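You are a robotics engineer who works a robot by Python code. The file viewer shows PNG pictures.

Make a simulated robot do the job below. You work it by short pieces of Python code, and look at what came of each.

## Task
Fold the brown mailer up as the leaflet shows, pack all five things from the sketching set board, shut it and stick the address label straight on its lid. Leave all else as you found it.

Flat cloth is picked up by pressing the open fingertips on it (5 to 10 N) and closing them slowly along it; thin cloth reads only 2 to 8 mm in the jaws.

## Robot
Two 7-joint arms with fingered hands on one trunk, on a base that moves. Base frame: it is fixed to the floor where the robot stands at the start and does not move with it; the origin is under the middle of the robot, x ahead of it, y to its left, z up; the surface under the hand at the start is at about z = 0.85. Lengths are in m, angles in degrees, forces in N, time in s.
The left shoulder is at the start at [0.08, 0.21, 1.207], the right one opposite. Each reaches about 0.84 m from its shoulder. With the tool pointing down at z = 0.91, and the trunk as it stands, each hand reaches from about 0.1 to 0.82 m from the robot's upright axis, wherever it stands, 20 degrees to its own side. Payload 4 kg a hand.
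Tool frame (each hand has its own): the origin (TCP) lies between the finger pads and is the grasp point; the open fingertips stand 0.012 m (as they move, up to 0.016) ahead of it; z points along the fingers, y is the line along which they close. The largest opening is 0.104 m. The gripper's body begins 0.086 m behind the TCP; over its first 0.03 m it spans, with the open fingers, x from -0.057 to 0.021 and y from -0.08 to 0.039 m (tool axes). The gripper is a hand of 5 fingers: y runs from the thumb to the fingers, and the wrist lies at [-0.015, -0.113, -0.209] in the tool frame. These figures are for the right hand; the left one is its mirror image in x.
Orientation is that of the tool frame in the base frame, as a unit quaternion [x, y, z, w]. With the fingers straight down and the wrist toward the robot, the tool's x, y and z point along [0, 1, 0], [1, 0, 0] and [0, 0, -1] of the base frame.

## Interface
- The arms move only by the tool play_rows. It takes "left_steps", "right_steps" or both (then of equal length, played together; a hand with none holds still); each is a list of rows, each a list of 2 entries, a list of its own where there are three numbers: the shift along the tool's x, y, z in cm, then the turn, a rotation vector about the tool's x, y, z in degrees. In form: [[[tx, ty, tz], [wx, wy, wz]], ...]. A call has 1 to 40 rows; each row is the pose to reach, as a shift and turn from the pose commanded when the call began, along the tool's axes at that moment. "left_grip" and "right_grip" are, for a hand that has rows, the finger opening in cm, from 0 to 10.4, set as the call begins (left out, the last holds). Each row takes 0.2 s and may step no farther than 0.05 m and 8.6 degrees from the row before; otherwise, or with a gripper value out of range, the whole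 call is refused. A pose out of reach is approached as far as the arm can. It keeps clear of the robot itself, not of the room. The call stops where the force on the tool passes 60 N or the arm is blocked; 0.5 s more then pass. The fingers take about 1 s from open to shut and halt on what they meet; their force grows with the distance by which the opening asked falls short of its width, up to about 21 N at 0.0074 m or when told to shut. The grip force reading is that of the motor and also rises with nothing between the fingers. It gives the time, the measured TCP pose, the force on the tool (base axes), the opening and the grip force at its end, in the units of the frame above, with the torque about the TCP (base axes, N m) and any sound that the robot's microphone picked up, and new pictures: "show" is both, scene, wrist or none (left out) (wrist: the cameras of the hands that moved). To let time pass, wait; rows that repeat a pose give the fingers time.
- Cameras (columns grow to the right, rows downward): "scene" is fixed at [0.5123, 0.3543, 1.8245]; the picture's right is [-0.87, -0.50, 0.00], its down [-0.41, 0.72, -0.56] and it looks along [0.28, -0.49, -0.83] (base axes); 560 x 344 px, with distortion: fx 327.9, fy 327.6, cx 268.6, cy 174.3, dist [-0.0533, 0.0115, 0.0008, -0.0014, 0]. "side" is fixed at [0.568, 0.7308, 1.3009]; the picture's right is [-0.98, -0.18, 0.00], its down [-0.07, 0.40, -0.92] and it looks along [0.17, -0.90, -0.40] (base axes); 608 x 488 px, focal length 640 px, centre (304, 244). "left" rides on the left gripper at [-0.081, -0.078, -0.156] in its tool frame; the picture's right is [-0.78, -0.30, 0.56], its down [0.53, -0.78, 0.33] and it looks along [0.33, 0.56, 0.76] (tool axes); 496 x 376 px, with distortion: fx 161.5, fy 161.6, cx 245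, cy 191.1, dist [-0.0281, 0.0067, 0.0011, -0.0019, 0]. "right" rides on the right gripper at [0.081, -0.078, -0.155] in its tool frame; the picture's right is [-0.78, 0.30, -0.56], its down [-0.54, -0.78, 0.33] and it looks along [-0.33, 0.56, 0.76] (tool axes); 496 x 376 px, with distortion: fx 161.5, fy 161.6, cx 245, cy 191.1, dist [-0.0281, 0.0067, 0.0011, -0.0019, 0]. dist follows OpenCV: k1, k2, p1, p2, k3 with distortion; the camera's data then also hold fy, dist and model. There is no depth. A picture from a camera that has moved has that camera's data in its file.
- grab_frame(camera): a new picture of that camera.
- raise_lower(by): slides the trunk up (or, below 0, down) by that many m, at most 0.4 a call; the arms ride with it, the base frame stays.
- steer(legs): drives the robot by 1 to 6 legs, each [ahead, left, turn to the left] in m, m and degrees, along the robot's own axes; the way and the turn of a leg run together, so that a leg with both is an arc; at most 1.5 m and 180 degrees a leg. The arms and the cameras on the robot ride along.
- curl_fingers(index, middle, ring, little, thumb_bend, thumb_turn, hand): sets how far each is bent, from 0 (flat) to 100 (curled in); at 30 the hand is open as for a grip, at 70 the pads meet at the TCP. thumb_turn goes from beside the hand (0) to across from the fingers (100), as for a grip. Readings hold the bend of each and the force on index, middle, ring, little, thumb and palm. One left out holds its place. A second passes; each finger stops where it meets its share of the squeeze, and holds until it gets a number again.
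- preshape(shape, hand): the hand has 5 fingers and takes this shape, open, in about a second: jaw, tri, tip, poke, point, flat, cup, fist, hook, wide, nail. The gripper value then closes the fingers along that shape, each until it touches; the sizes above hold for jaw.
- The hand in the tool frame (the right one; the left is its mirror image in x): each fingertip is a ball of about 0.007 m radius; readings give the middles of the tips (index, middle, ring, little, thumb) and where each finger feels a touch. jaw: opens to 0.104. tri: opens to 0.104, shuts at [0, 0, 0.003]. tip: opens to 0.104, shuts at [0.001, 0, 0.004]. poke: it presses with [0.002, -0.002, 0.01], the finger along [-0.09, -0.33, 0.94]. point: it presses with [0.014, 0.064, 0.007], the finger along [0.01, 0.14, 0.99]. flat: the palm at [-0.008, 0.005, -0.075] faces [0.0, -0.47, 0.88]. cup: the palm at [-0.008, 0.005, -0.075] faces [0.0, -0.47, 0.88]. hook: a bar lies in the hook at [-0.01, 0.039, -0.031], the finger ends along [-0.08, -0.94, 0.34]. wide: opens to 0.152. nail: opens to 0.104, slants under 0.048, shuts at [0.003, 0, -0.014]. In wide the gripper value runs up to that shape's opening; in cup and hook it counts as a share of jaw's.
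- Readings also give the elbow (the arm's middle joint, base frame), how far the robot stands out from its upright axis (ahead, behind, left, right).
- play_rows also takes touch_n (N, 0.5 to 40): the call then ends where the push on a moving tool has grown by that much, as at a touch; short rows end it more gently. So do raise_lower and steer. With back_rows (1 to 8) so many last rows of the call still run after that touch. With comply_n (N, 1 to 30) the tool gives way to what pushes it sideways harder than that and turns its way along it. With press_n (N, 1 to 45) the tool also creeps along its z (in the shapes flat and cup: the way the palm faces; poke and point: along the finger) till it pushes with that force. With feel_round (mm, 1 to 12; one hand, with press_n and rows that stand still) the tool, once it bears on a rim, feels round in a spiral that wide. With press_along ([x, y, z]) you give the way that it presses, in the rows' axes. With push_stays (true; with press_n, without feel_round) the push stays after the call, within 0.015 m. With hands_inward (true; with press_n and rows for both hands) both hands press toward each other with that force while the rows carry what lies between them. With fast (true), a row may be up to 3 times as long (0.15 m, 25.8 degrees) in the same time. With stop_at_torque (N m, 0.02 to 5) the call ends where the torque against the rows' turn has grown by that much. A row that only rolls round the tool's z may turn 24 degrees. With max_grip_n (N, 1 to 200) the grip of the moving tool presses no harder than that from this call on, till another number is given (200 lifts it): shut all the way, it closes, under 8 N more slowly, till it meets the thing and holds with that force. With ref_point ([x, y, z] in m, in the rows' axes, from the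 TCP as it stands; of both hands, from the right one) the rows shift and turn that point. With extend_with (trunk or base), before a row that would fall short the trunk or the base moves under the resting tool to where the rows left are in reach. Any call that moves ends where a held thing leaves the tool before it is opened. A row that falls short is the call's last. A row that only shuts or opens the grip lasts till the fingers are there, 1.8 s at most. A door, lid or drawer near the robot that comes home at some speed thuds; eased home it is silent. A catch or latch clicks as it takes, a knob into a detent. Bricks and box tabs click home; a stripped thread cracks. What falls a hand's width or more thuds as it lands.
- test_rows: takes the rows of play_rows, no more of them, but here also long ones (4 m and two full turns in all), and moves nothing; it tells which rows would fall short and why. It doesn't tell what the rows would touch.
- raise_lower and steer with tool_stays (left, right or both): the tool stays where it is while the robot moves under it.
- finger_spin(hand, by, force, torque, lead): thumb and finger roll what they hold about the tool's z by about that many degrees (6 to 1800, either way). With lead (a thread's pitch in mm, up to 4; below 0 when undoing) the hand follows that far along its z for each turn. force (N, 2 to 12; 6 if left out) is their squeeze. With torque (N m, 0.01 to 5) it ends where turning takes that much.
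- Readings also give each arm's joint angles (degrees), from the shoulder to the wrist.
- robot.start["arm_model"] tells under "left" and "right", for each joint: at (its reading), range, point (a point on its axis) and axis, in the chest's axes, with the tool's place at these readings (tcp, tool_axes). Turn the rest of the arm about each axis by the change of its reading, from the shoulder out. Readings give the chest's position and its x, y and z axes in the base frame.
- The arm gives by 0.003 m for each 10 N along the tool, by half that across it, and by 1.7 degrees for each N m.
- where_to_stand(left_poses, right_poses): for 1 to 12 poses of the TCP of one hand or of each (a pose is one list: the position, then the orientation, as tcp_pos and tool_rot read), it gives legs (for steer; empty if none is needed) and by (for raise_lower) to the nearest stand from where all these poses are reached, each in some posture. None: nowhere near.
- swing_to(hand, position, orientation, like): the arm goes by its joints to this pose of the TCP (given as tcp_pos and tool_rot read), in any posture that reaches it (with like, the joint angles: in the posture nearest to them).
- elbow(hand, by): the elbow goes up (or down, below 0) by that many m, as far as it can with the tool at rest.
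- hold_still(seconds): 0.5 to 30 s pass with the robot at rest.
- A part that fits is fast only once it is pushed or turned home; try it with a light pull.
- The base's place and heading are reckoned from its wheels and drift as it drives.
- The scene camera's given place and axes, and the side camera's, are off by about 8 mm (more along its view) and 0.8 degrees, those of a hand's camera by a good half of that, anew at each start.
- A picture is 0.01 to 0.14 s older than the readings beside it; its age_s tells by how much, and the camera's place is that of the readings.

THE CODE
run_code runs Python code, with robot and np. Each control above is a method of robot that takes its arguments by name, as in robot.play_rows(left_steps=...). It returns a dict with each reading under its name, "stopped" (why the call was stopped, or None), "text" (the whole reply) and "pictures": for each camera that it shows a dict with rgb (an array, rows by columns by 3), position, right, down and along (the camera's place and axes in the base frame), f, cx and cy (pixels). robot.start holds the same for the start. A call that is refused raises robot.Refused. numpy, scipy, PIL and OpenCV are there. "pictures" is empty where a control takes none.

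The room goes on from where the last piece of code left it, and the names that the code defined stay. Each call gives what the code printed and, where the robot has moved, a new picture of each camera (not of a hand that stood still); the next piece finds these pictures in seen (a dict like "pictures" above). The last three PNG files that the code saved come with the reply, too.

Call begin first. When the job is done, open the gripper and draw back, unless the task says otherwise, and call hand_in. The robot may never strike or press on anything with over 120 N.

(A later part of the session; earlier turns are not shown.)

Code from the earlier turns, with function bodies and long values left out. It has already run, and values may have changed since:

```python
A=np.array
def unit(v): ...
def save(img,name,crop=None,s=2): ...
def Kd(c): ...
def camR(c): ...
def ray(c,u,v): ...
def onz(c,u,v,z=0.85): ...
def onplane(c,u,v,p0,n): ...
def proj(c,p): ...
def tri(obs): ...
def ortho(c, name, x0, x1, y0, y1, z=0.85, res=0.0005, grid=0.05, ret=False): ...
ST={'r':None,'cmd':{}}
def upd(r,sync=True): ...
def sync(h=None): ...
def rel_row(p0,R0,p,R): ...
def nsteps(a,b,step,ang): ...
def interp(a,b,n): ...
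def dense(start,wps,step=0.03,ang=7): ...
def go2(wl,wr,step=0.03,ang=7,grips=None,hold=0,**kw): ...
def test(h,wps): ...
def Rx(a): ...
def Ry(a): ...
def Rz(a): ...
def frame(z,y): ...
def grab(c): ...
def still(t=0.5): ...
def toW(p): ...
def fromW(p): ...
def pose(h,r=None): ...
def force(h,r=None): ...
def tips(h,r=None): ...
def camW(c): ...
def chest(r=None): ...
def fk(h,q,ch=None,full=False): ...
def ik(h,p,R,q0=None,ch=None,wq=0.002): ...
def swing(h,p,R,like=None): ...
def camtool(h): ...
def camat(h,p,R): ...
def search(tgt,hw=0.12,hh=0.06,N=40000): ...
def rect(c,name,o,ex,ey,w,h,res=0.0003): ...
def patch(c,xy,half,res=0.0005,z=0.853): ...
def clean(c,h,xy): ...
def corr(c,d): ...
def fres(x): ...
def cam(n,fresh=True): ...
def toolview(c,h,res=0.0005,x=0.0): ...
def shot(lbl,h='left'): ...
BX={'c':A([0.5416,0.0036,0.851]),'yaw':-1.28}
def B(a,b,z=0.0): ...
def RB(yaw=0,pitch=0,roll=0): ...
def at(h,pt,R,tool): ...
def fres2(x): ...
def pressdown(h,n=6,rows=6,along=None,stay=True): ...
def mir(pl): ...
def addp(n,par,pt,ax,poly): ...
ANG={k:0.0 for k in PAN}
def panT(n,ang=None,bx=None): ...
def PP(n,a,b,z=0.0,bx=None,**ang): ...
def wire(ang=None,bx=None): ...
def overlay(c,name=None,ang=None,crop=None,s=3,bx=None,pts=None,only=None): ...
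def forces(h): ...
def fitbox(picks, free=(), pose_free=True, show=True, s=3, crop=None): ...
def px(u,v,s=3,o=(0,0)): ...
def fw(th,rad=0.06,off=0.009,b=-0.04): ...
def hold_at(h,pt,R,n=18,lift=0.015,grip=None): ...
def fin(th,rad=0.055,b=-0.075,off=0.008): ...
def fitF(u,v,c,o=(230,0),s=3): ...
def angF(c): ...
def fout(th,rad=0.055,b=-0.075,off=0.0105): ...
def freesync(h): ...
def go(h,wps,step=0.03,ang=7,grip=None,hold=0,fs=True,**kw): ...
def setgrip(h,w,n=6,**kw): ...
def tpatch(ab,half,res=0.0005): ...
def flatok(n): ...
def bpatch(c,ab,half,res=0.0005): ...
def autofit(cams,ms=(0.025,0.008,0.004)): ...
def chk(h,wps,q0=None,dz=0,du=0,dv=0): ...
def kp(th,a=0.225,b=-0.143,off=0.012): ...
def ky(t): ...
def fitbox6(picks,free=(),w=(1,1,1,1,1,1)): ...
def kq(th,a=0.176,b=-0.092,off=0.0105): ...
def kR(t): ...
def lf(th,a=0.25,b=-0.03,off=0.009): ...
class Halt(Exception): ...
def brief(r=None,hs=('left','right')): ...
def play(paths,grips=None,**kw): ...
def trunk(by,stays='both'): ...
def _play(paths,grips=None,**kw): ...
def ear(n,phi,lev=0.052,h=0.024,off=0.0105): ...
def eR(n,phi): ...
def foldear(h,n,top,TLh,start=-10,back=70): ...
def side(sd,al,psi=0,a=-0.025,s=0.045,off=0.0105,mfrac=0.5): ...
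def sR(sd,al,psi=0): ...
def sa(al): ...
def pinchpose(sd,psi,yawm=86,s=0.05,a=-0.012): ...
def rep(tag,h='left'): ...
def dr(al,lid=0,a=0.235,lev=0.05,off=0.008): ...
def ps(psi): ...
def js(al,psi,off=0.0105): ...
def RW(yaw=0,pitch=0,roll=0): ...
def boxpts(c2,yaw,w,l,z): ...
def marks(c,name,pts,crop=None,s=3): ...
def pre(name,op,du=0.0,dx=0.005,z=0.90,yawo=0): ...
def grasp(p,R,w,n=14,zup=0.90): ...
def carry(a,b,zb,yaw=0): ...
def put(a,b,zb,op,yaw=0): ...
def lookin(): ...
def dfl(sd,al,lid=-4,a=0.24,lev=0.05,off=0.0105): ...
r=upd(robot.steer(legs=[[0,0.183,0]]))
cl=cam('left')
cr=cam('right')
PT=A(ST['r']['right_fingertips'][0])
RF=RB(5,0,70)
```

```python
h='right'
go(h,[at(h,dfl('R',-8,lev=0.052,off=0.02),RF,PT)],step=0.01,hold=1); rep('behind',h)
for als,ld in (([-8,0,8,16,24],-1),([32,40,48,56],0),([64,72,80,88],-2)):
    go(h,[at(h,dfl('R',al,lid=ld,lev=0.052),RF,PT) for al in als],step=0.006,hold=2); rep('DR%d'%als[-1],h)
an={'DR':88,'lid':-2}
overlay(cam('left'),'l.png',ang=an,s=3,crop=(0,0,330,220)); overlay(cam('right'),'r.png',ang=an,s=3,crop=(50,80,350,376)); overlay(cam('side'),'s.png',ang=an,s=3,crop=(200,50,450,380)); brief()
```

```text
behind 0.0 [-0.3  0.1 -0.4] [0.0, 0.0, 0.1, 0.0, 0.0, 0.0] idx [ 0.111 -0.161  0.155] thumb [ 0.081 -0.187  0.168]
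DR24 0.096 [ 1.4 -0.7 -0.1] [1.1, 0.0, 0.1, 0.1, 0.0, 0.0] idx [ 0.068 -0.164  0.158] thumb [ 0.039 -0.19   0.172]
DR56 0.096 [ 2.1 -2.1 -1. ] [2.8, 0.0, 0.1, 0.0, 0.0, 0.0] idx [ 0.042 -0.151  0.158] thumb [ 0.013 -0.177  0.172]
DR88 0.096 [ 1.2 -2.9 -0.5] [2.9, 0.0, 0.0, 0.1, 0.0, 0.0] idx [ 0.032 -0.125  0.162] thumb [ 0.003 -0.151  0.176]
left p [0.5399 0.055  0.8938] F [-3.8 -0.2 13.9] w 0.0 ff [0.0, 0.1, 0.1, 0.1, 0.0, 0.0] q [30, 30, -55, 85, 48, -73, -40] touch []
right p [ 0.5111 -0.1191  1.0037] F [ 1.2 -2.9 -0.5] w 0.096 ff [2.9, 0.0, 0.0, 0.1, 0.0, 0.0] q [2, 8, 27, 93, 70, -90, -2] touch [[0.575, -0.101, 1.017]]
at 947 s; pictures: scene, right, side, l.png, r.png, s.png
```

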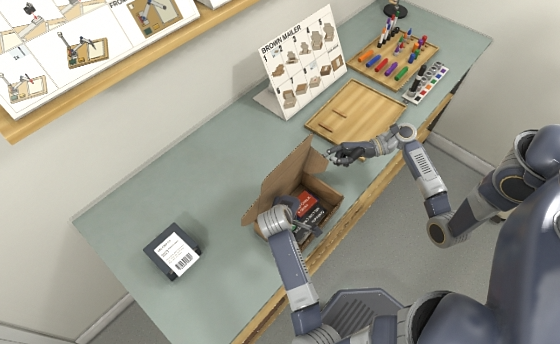

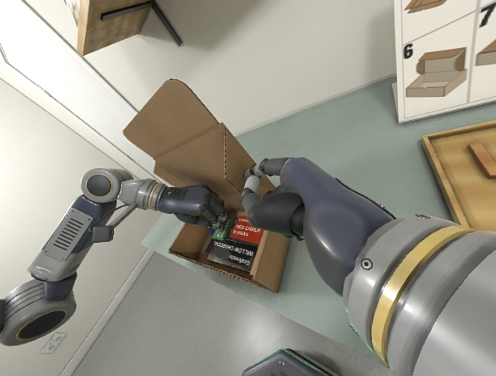

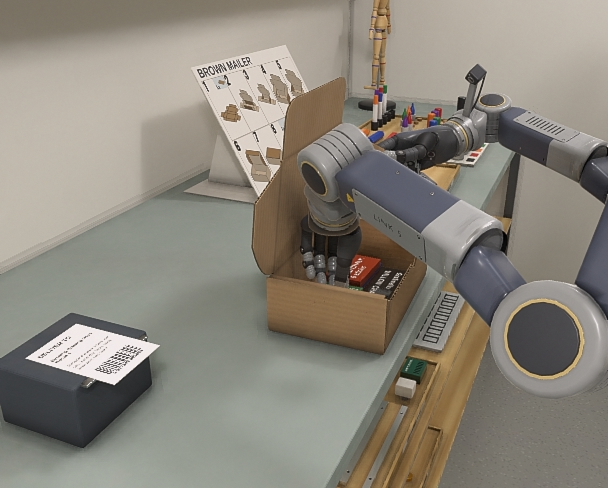

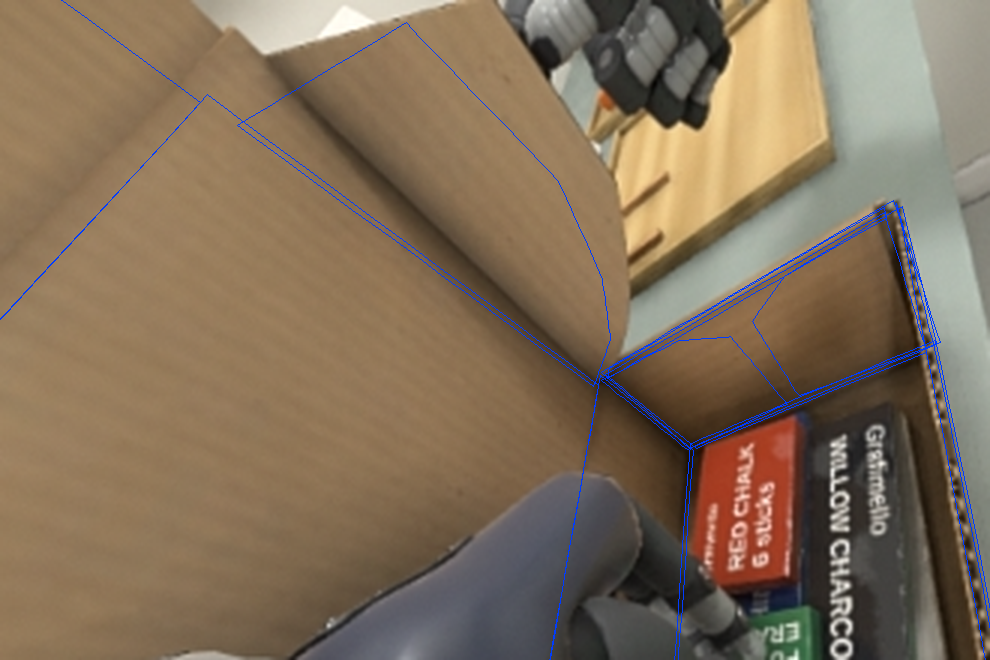

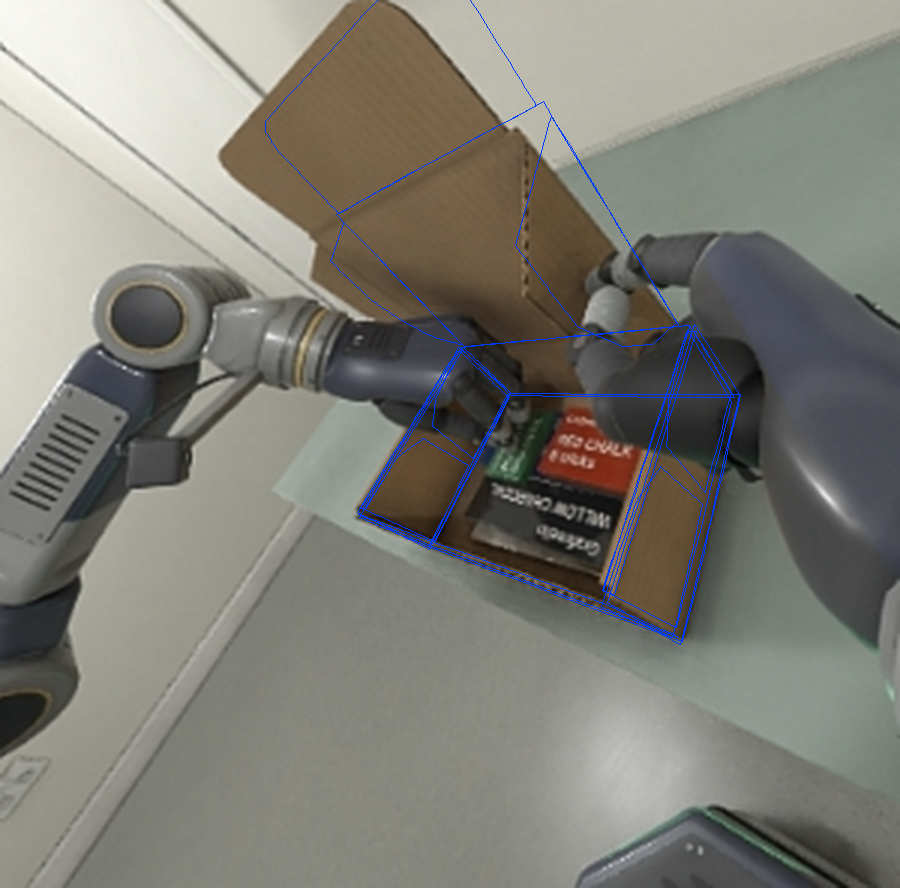

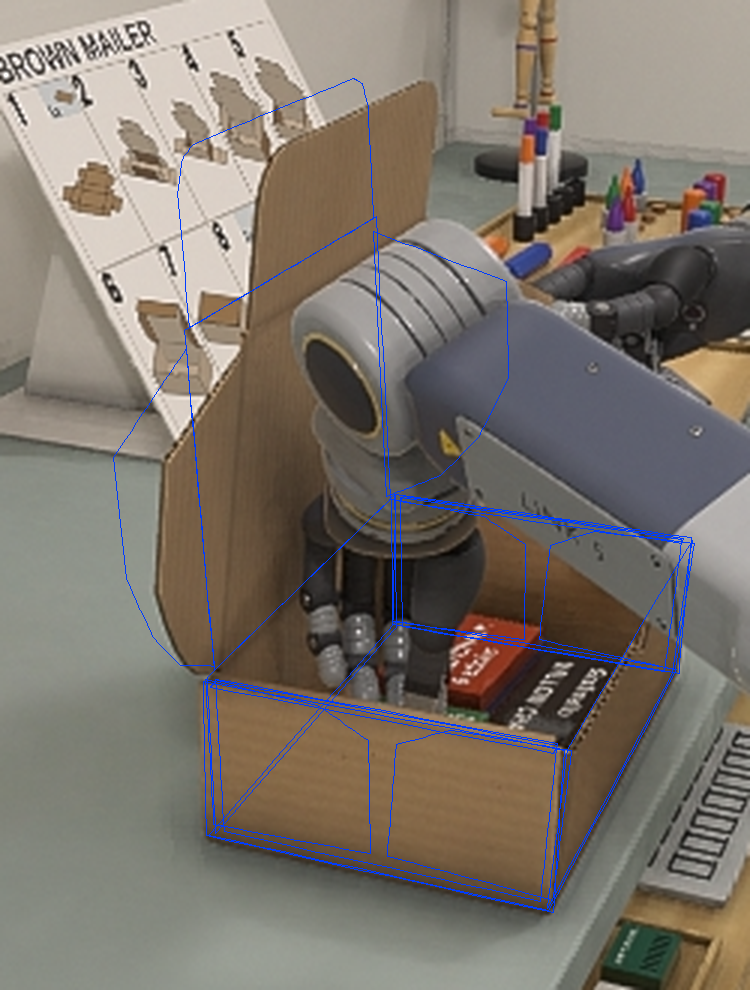

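```python
for al,ld in ((100,1),(112,-1),(124,-4)):
    go(h,[at(h,dfl('R',al,lid=ld,lev=0.05),RF,PT)],step=0.005,hold=2); rep('DR%d'%al,h)
an={'DR':124,'lid':-4}
overlay(cam('left'),'l.png',ang=an,s=3,crop=(0,0,330,220)); overlay(cam('right'),'r.png',ang=an,s=3,crop=(50,50,350,346)); overlay(cam('scene'),'s.png',ang=an,s=6,crop=(225,115,385,275)); brief()
```

```text
DR100 0.096 [ 0.5 -2.9  0.3] [2.5, 0.0, 0.0, 0.0, 0.1, 0.0] idx [ 0.027 -0.114  0.16 ] thumb [-0.002 -0.141  0.173]
DR112 0.096 [-0.2 -2.6  0. ] [2.3, 0.0, 0.1, 0.0, 0.1, 0.1] idx [ 0.031 -0.105  0.16 ] thumb [ 0.002 -0.131  0.174]
DR124 0.096 [-0.7 -3.   0.8] [2.5, 0.0, 0.1, 0.0, 0.0, 0.0] idx [ 0.039 -0.095  0.162] thumb [ 0.009 -0.121  0.176]
left p [0.54   0.0551 0.8938] F [-3.5 -1.  13.7] w 0.0 ff [0.0, 0.0, 0.0, 0.0, 0.1, 0.0] q [30, 30, -55, 85, 48, -73, -40] touch []
right p [ 0.5167 -0.0886  1.003 ] F [-0.7 -3.   0.8] w 0.096 ff [2.5, 0.0, 0.1, 0.0, 0.0, 0.0] q [-2, 7, 24, 94, 70, -83, 0] touch [[0.583, -0.07, 1.019]]
at 951 s; pictures: scene, right, side, l.png, r.png, s.png
```

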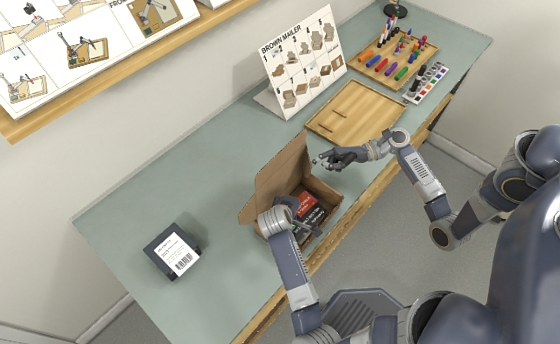

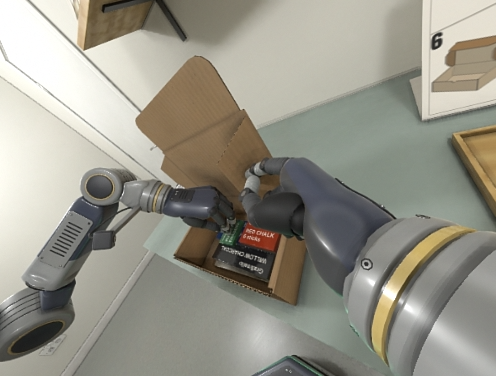

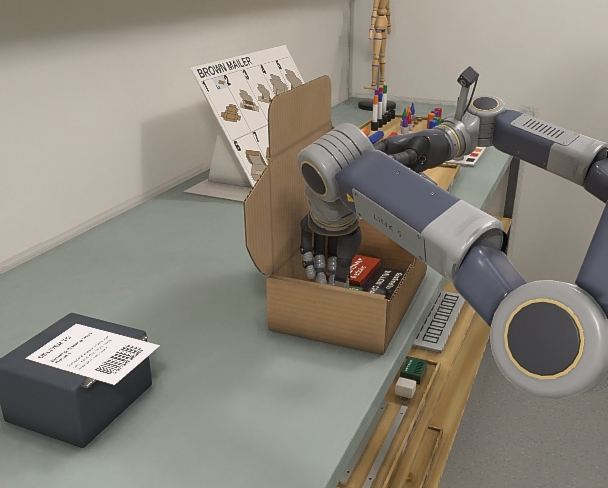

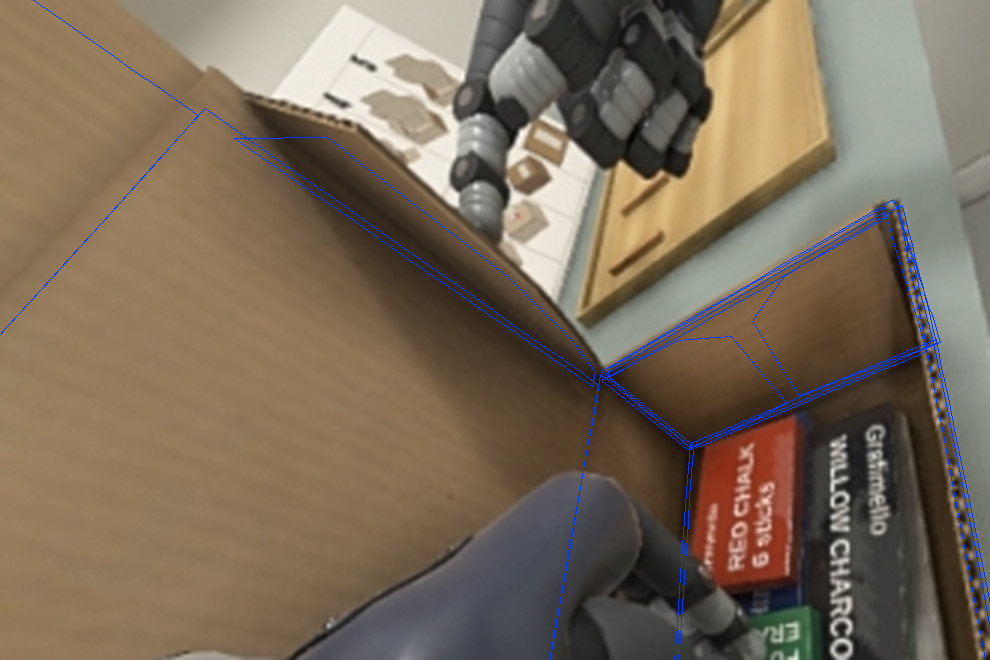

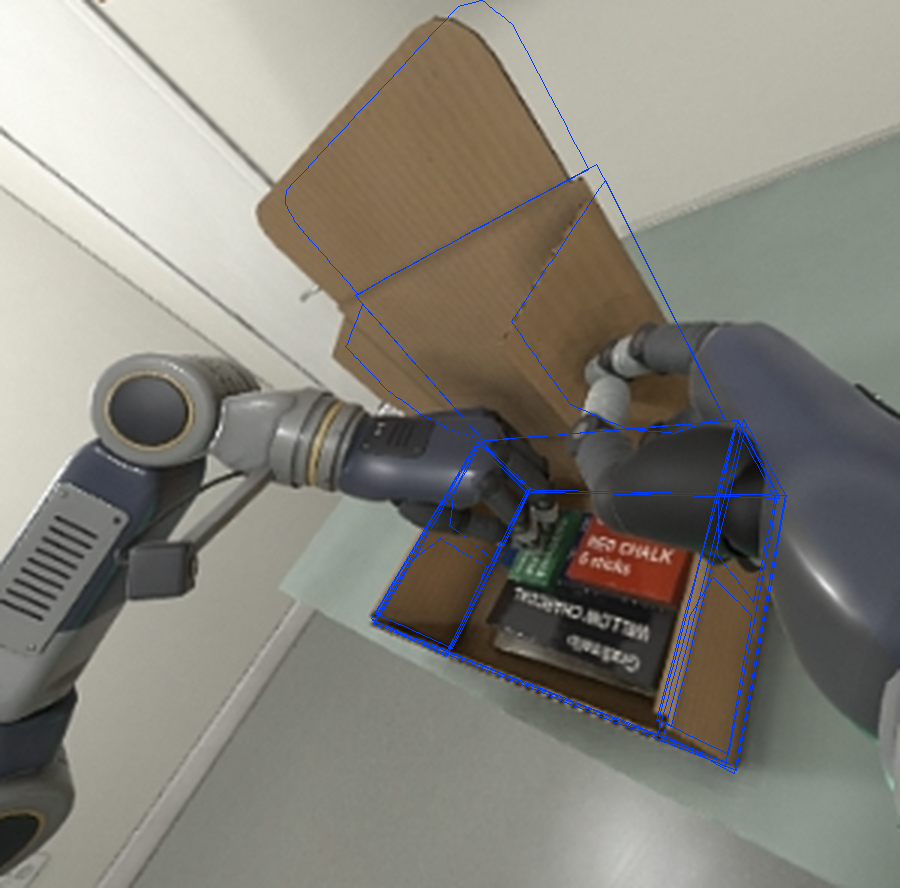

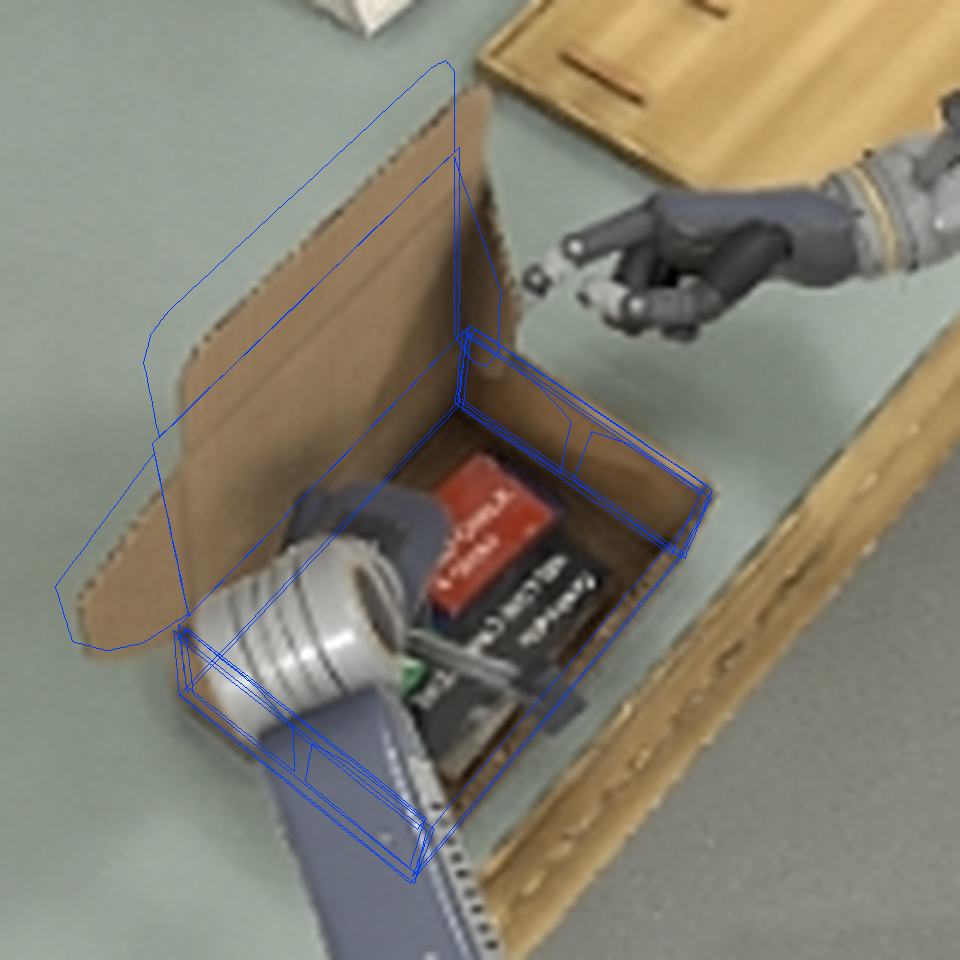

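```python
for al,ld in ((131,-4),(137,-5)):
    go(h,[at(h,dfl('R',al,lid=ld,lev=0.048),RF,PT)],step=0.004,hold=2); rep('DR%d'%al,h)
c1=cam('left')
go(h,[at(h,dfl('R',al,lid=ld,lev=0.048),RF,PT) for al,ld in ((125,-3),(110,-1),(95,0),(80,0),(65,0))],step=0.008)
go(h,[at(h,dfl('R',65,lid=0,lev=0.048)+A([-0.02,-0.02,0]),RF,PT)],hold=2)
cl=cam('left'); cr=cam('right')
overlay(c1,'l0.png',ang={'DR':137,'lid':-2},s=4,crop=(0,0,250,170))
an={'DR':93,'lid':1}
overlay(cl,'l.png',ang=an,s=4,crop=(0,0,250,170)); overlay(cr,'r.png',ang=an,s=3,crop=(50,50,350,346)); brief()
```

```text
DR131 0.0 [-1.2 -2.8  0.5] [2.9, 0.0, 0.0, 0.0, 0.0, 0.0] idx [ 0.045 -0.089  0.164] thumb [ 0.015 -0.115  0.177]
DR137 0.096 [-1.6 -2.3  0.2] [2.3, 0.0, 0.0, 0.1, 0.0, 0.0] idx [ 0.046 -0.083  0.163] thumb [ 0.018 -0.11   0.176]
left p [0.5401 0.0552 0.8938] F [-2.8 -0.7 13.9] w 0.0 ff [0.0, 0.0, 0.0, 0.0, 0.1, 0.1] q [30, 30, -55, 85, 48, -73, -40] touch []
right p [ 0.497  -0.154   0.9998] F [-0.1 -0.2  0.3] w 0.0002 ff [0.0, 0.0, 0.0, 0.1, 0.0, 0.0] q [8, 10, 29, 91, 70, -97, -5] touch []
at 956 s; pictures: scene, right, side, l0.png, l.png, r.png
```

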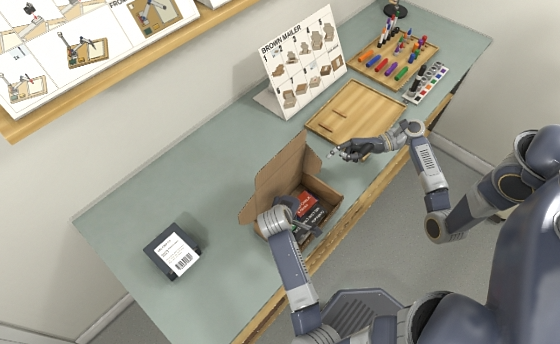

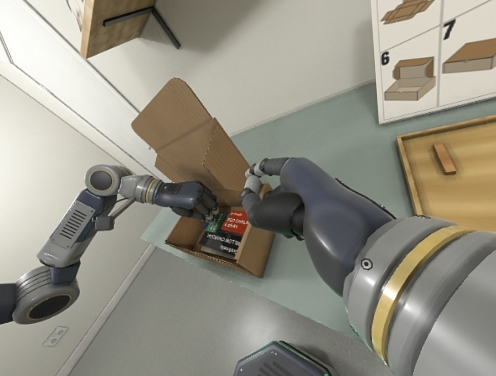

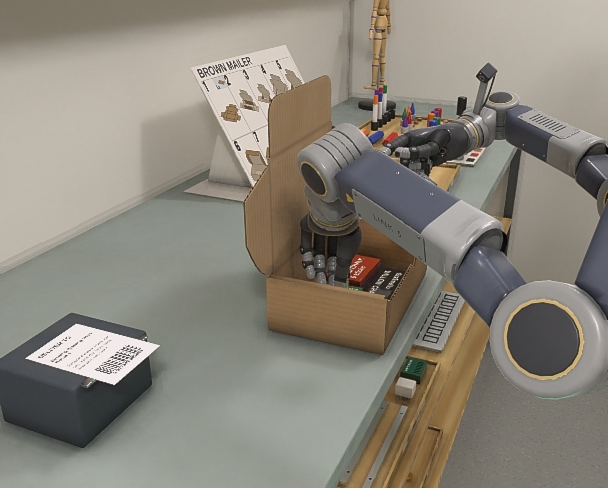

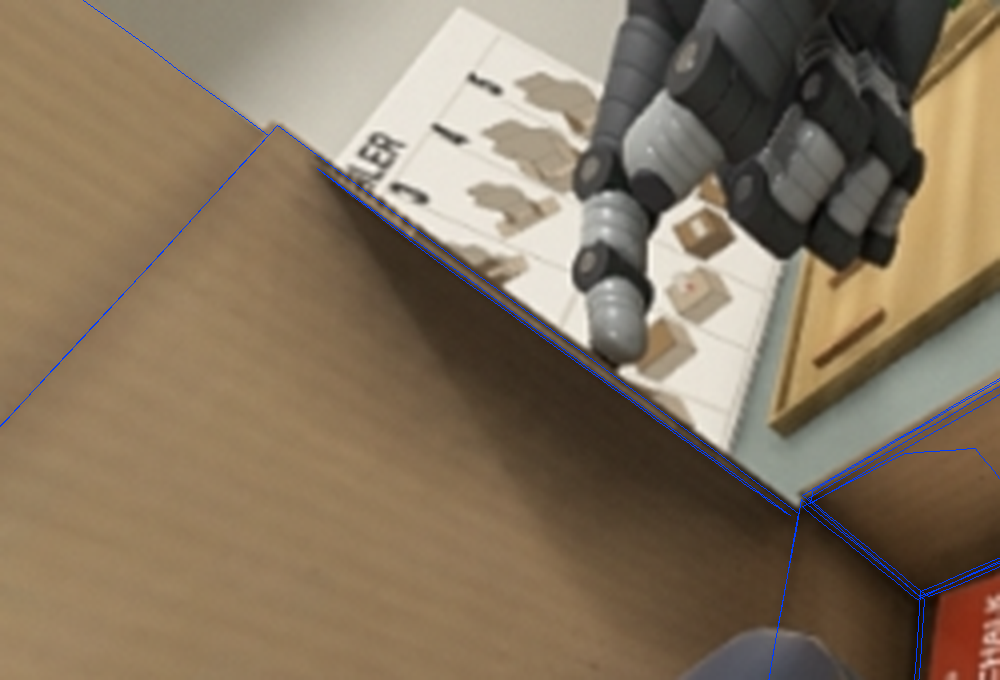

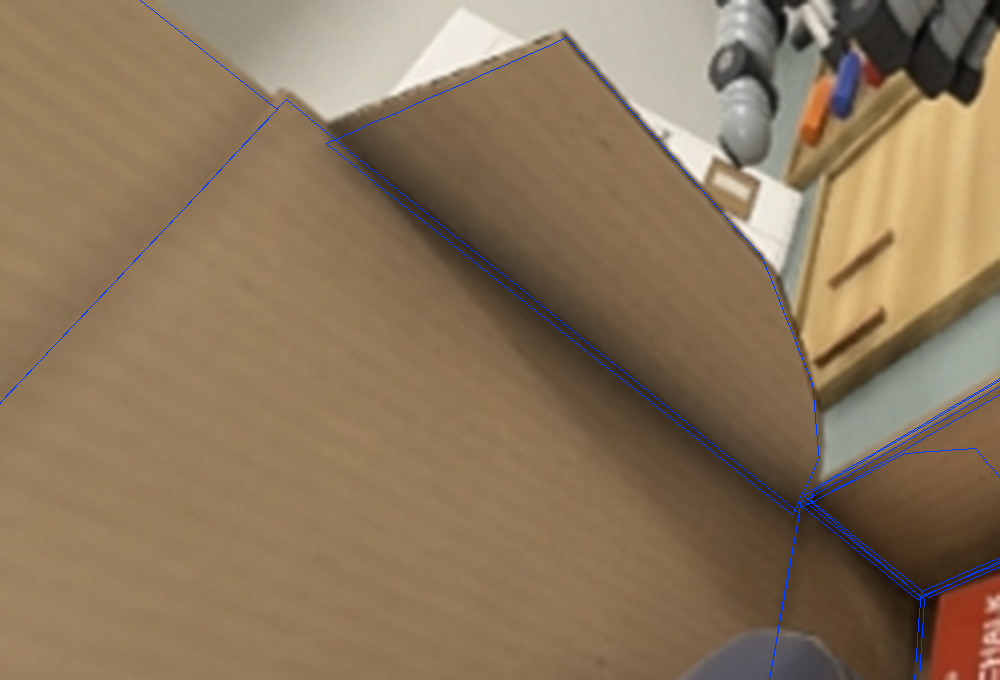

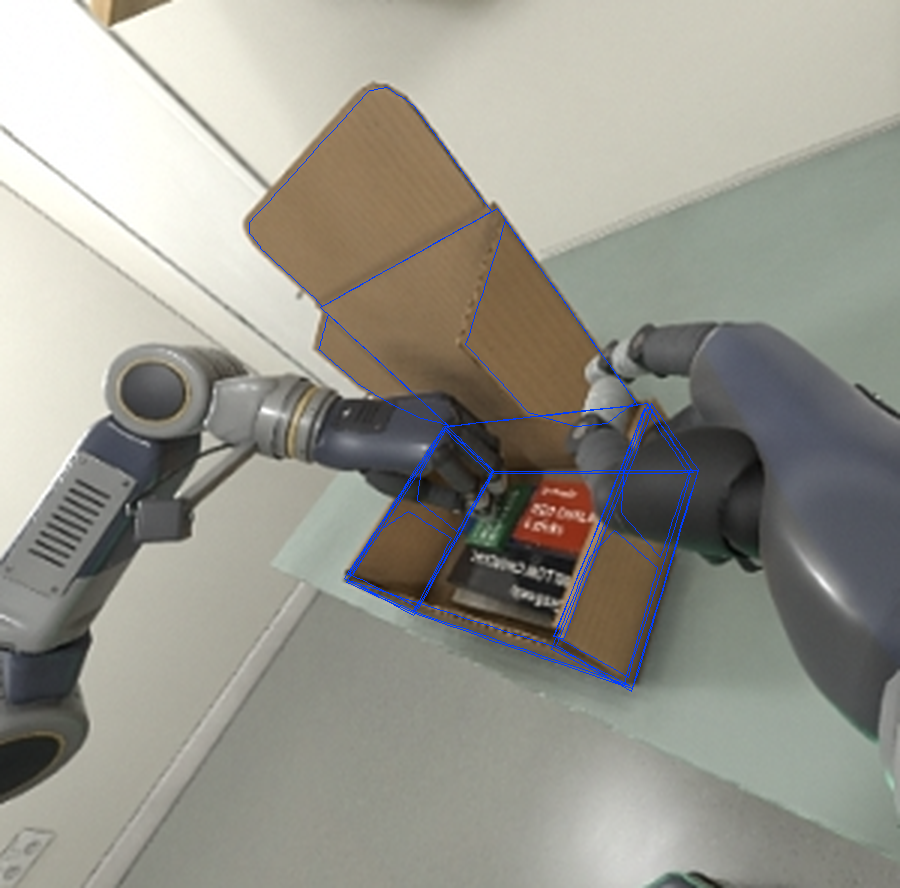

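```python
ANG.update(DR=93,lid=1)
sync('left'); p,R=pose('left')
go('left',[(p+A([-0.003,0,0.02]),R)],step=0.005)
go('left',[(p+A([-0.02,0.01,0.11]),R),(A([0.47,0.2,1.03]),RB(-40,5)),(A([0.48,0.275,1.02]),RB(-15,0,-35)),(A([0.53,0.27,1.0]),RB(-5,0,-70))],step=0.025)
upd(robot.preshape(shape='point',hand='left')); PTL=A(ST['r']['left_fingertips'][0]); print(PTL)
go('right',[(A([0.47,-0.18,1.03]),RB(15,5,35)),(A([0.46,-0.13,1.03]),RB(20,5,0))],step=0.025)
upd(robot.preshape(shape='jaw',hand='right')); setgrip('right',0,5)
chk('right',[(B(-0.03,-0.02,0.14),RB(20)),(B(0.018,-0.02,0.05),RB(20))])
go('right',[(B(-0.03,-0.02,0.15),RB(20)),(B(0.016,-0.02,0.10),RB(20)),(B(0.018,-0.02,0.06),RB(20))],step=0.015)
go('right',[(B(0.018,-0.02,0.036),RB(20))],step=0.003,touch_n=3)
pressdown('right',14,8)
RFL=RB(-5,0,-70)
go('left',[at('left',dfl('L',0,lid=1,lev=0.10,off=0.022),RFL,PTL)],step=0.02,hold=2)
overlay(cam('right'),'r.png',s=2); overlay(cam('left'),'l.png',s=2,pts=[dfl('L',0,lid=1),tips('left')[0]]); brief()
```

```text
[-0.014   0.0677 -0.0032]
r [ 0.507 -0.004  0.994] err 0.0000 0.0 [-22.  20.  -6. 110.  -2. -92.   6.] elb [ 0.22 -0.17  1.  ] wr [ 0.41 -0.06  1.2 ]
r [ 0.555 -0.003  0.904] err 0.0000 0.0 [-20.  17.  -5.  92.  -0. -72.   3.] elb [ 0.2  -0.18  1.  ] wr [ 0.46 -0.06  1.11]
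!! right off by 0.007 | stopped in row 8 (right hand): the force on the tool changed by as much as was asked; the 
left p [0.5653 0.2359 0.997 ] F [-0.1  0.1  0.1] w 0.0 ff [0.0, 0.0, 0.0, 0.0, 0.1, 0.1] q [50, 24, -24, 74, 82, -84, -4] touch []
right p [ 0.5565 -0.0024  0.8946] F [-1.2 -0.  12.9] w 0.0 ff [0.0, 0.1, 0.0, 0.0, 0.0, 0.0] q [-18, 15, -6, 92, 0, -70, 4] touch []
at 983 s; pictures: scene, right, left, side, r.png, l.png
```

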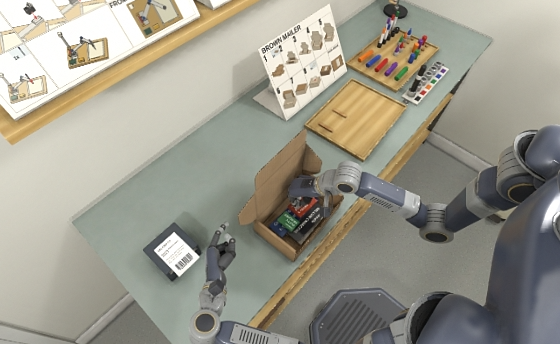

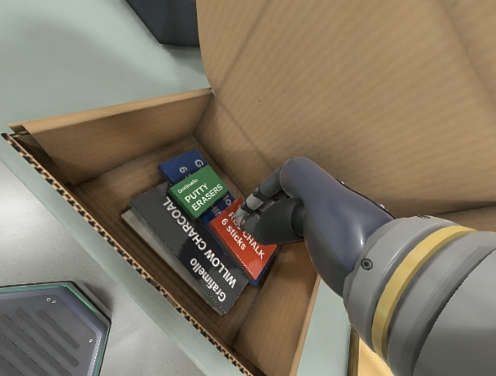

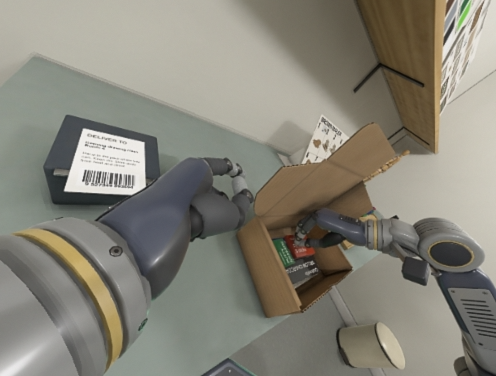

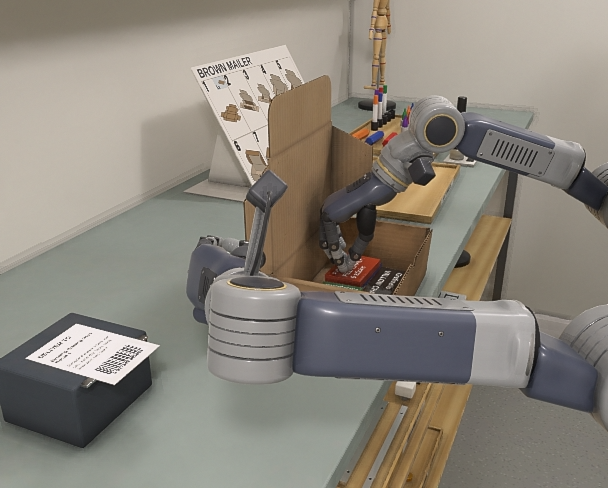

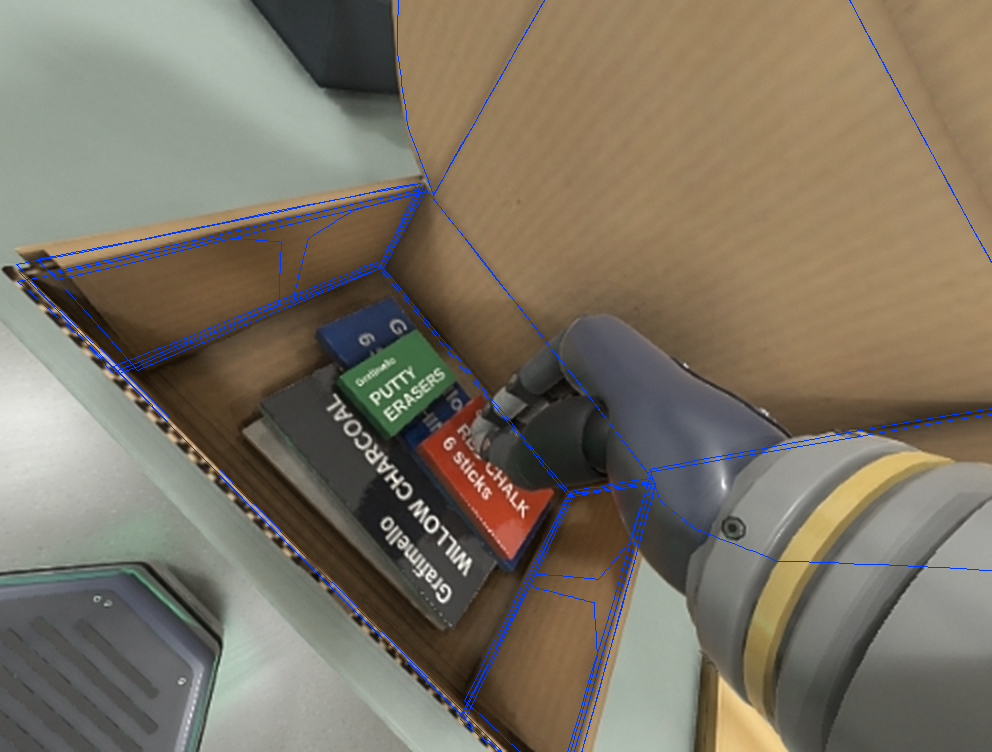

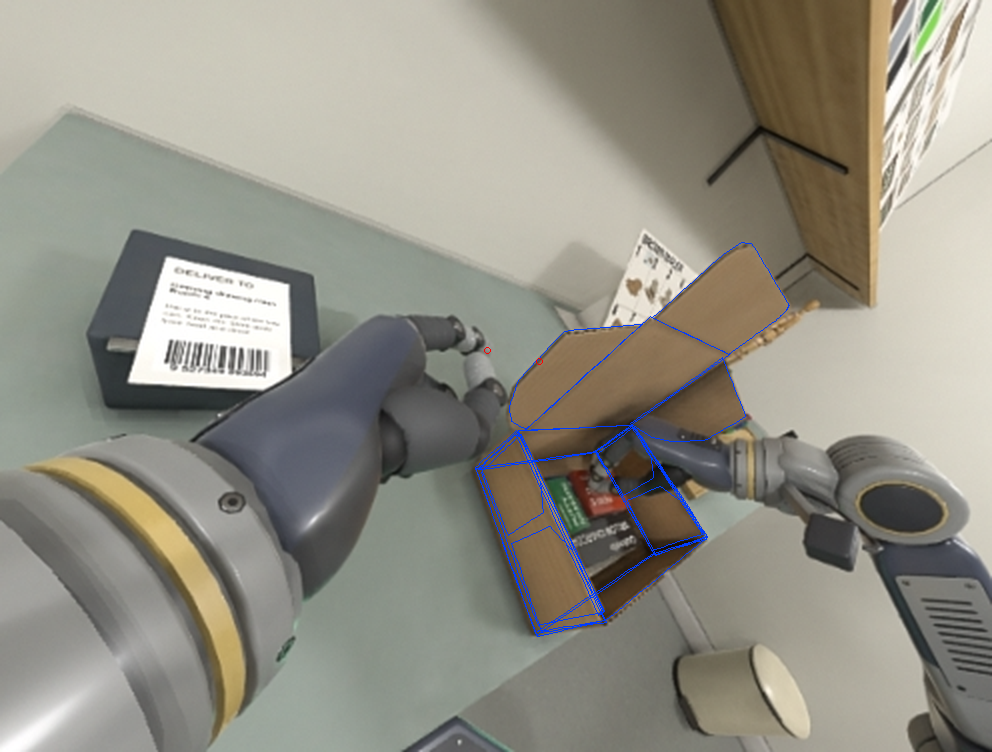

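```python
h='left'
go(h,[at(h,dfl('L',0,lid=1,lev=0.052,off=0.02),RFL,PTL)],step=0.01,hold=1); rep('behind',h)
for als,ld in (([0,8,16,24],4),([32,40,48,56],6),([64,72,80,88],6)):
    go(h,[at(h,dfl('L',al,lid=ld,lev=0.052),RFL,PTL) for al in als],step=0.006,hold=2); rep('DL%d'%als[-1],h)
an={'DL':88,'lid':8}
overlay(cam('left'),'l.png',ang=an,s=3,crop=(150,80,450,376)); overlay(cam('scene'),'s.png',ang=an,s=6,crop=(215,115,375,275)); brief()
```

```text
behind 0.0 [-0.6 -0.1  0.1] [0.0, 0.0, 0.0, 0.0, 0.1, 0.0] idx [0.097 0.159 0.157] thumb [0.067 0.186 0.169]
DL24 0.0 [ 1.4  0.7 -0.2] [1.9, 0.0, 0.1, 0.0, 0.0, 0.0] idx [0.062 0.159 0.157] thumb [0.031 0.185 0.169]
DL56 0.096 [ 2.3  2.5 -0.9] [3.0, 0.0, 0.1, 0.0, 0.0, 0.1] idx [0.034 0.147 0.153] thumb [0.005 0.173 0.166]
DL88 0.096 [1.2 2.8 0.3] [2.5, 0.0, 0.0, 0.0, 0.0, 0.0] idx [0.02  0.122 0.154] thumb [-0.008  0.147  0.166]
left p [0.4917 0.1462 0.9949] F [1.2 2.8 0.3] w 0.096 ff [2.5, 0.0, 0.0, 0.0, 0.0, 0.0] q [51, 1, -24, 98, 73, -84, -2] touch [[0.558, 0.131, 1.01]]
right p [ 0.5565 -0.0024  0.8946] F [-1.   0.5 12.9] w 0.0 ff [0.0, 0.0, 0.0, 0.1, 0.0, 0.1] q [-18, 16, -6, 92, 0, -70, 4] touch []
at 992 s; pictures: scene, left, side, l.png, s.png
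```

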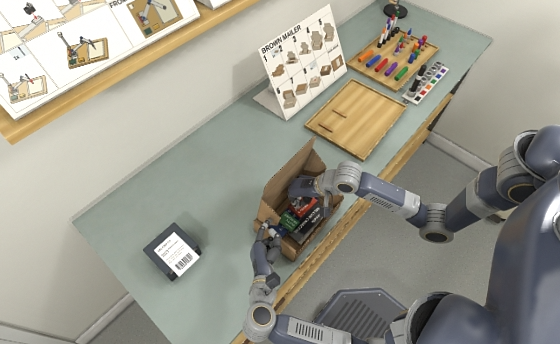

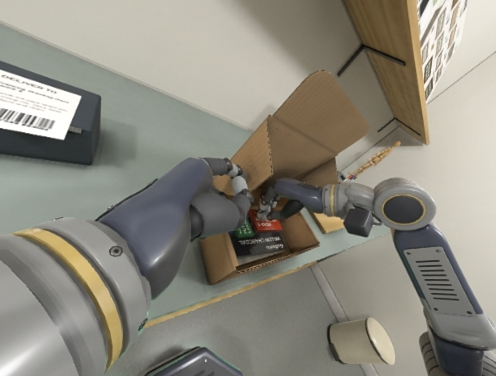

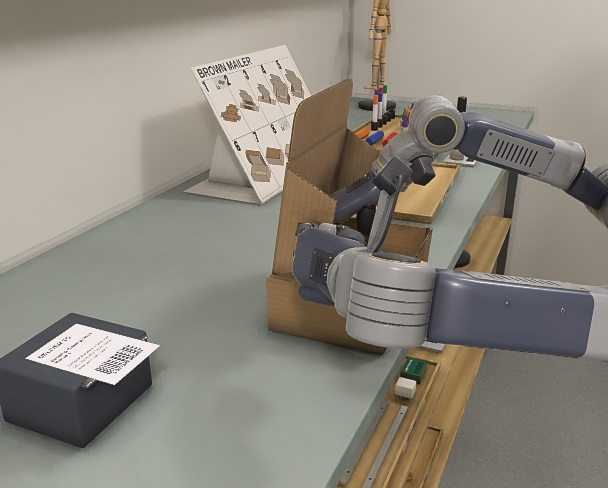

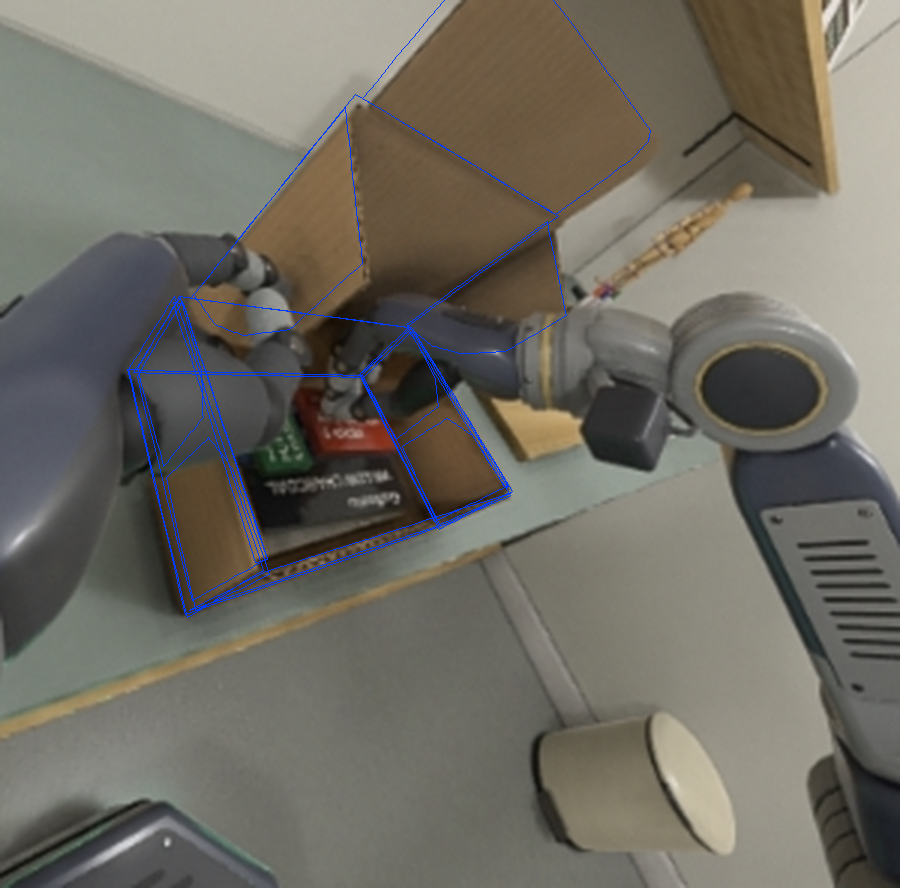

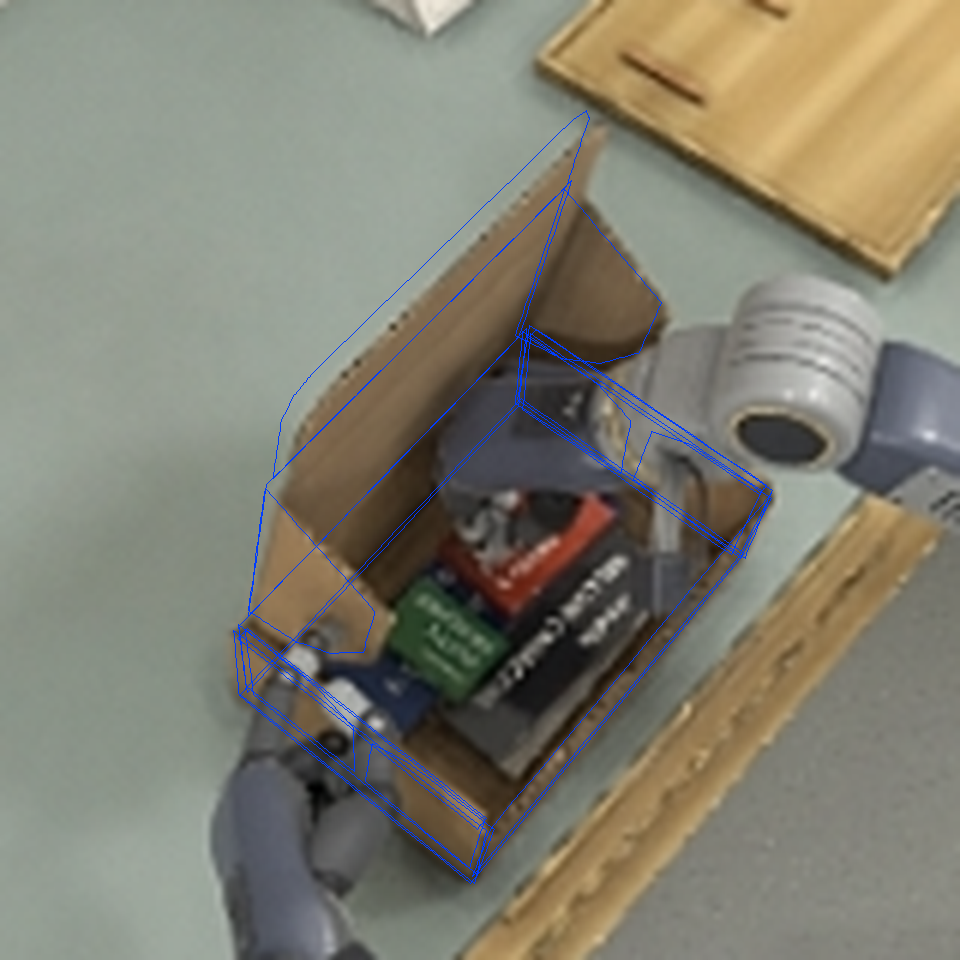

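```python
for al,ld,lv in ((100,5,0.05),(112,2,0.05),(124,-1,0.05),(131,-2,0.048),(137,-3,0.048)):
    go(h,[at(h,dfl('L',al,lid=ld,lev=lv),RFL,PTL)],step=0.005,hold=2); rep('DL%d'%al,h)
c1=cam('scene')
go(h,[at(h,dfl('L',al,lid=ld,lev=0.048),RFL,PTL) for al,ld in ((125,-1),(110,1),(95,2),(80,2),(65,2))],step=0.008)
go(h,[at(h,dfl('L',65,lid=0,lev=0.048)+A([-0.06,0.03,0]),RFL,PTL)],hold=2)
cl=cam('left'); cr=cam('right')
an={'DL':93,'lid':3}
overlay(cl,'l.png',ang=an,s=4,crop=(190,70,420,300)); overlay(cr,'r.png',ang=an,s=3,crop=(0,0,330,220)); overlay(cam('scene'),'s.png',ang=an,s=6,crop=(215,115,375,275)); brief()
```

```text
DL100 0.0002 [0.3 2.6 0.7] [1.9, 0.0, 0.1, 0.1, 0.0, 0.0] idx [0.022 0.11  0.152] thumb [-0.006  0.136  0.165]
DL112 0.096 [0.1 2.5 0. ] [2.1, 0.1, 0.0, 0.0, 0.0, 0.0] idx [0.026 0.099 0.155] thumb [-0.003  0.125  0.168]
DL124 0.0 [-1.   2.2 -0.2] [2.4, 0.0, 0.0, 0.1, 0.0, 0.1] idx [0.035 0.089 0.158] thumb [0.005 0.116 0.171]
DL131 0.0961 [-1.4  2.4  0.8] [2.6, 0.0, 0.1, 0.0, 0.0, 0.1] idx [0.041 0.084 0.159] thumb [0.011 0.11  0.172]
DL137 0.0961 [-1.8  2.5  0.7] [3.1, 0.1, 0.0, 0.1, 0.1, 0.0] idx [0.046 0.08  0.159] thumb [0.016 0.106 0.172]
left p [0.4493 0.1925 0.9983] F [-0.8  0.1 -0.1] w 0.0001 ff [0.0, 0.1, 0.0, 0.1, 0.0, 0.0] q [56, 0, -16, 100, 75, -97, -4] touch []
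right p [ 0.5569 -0.0023  0.8946] F [-0.7 -0.7 14. ] w 0.0 ff [0.0, 0.1, 0.0, 0.1, 0.1, 0.0] q [-19, 16, -6, 92, 0, -70, 4] touch []
at 1001 s; pictures: scene, left, side, l.png, r.png, s.png
```

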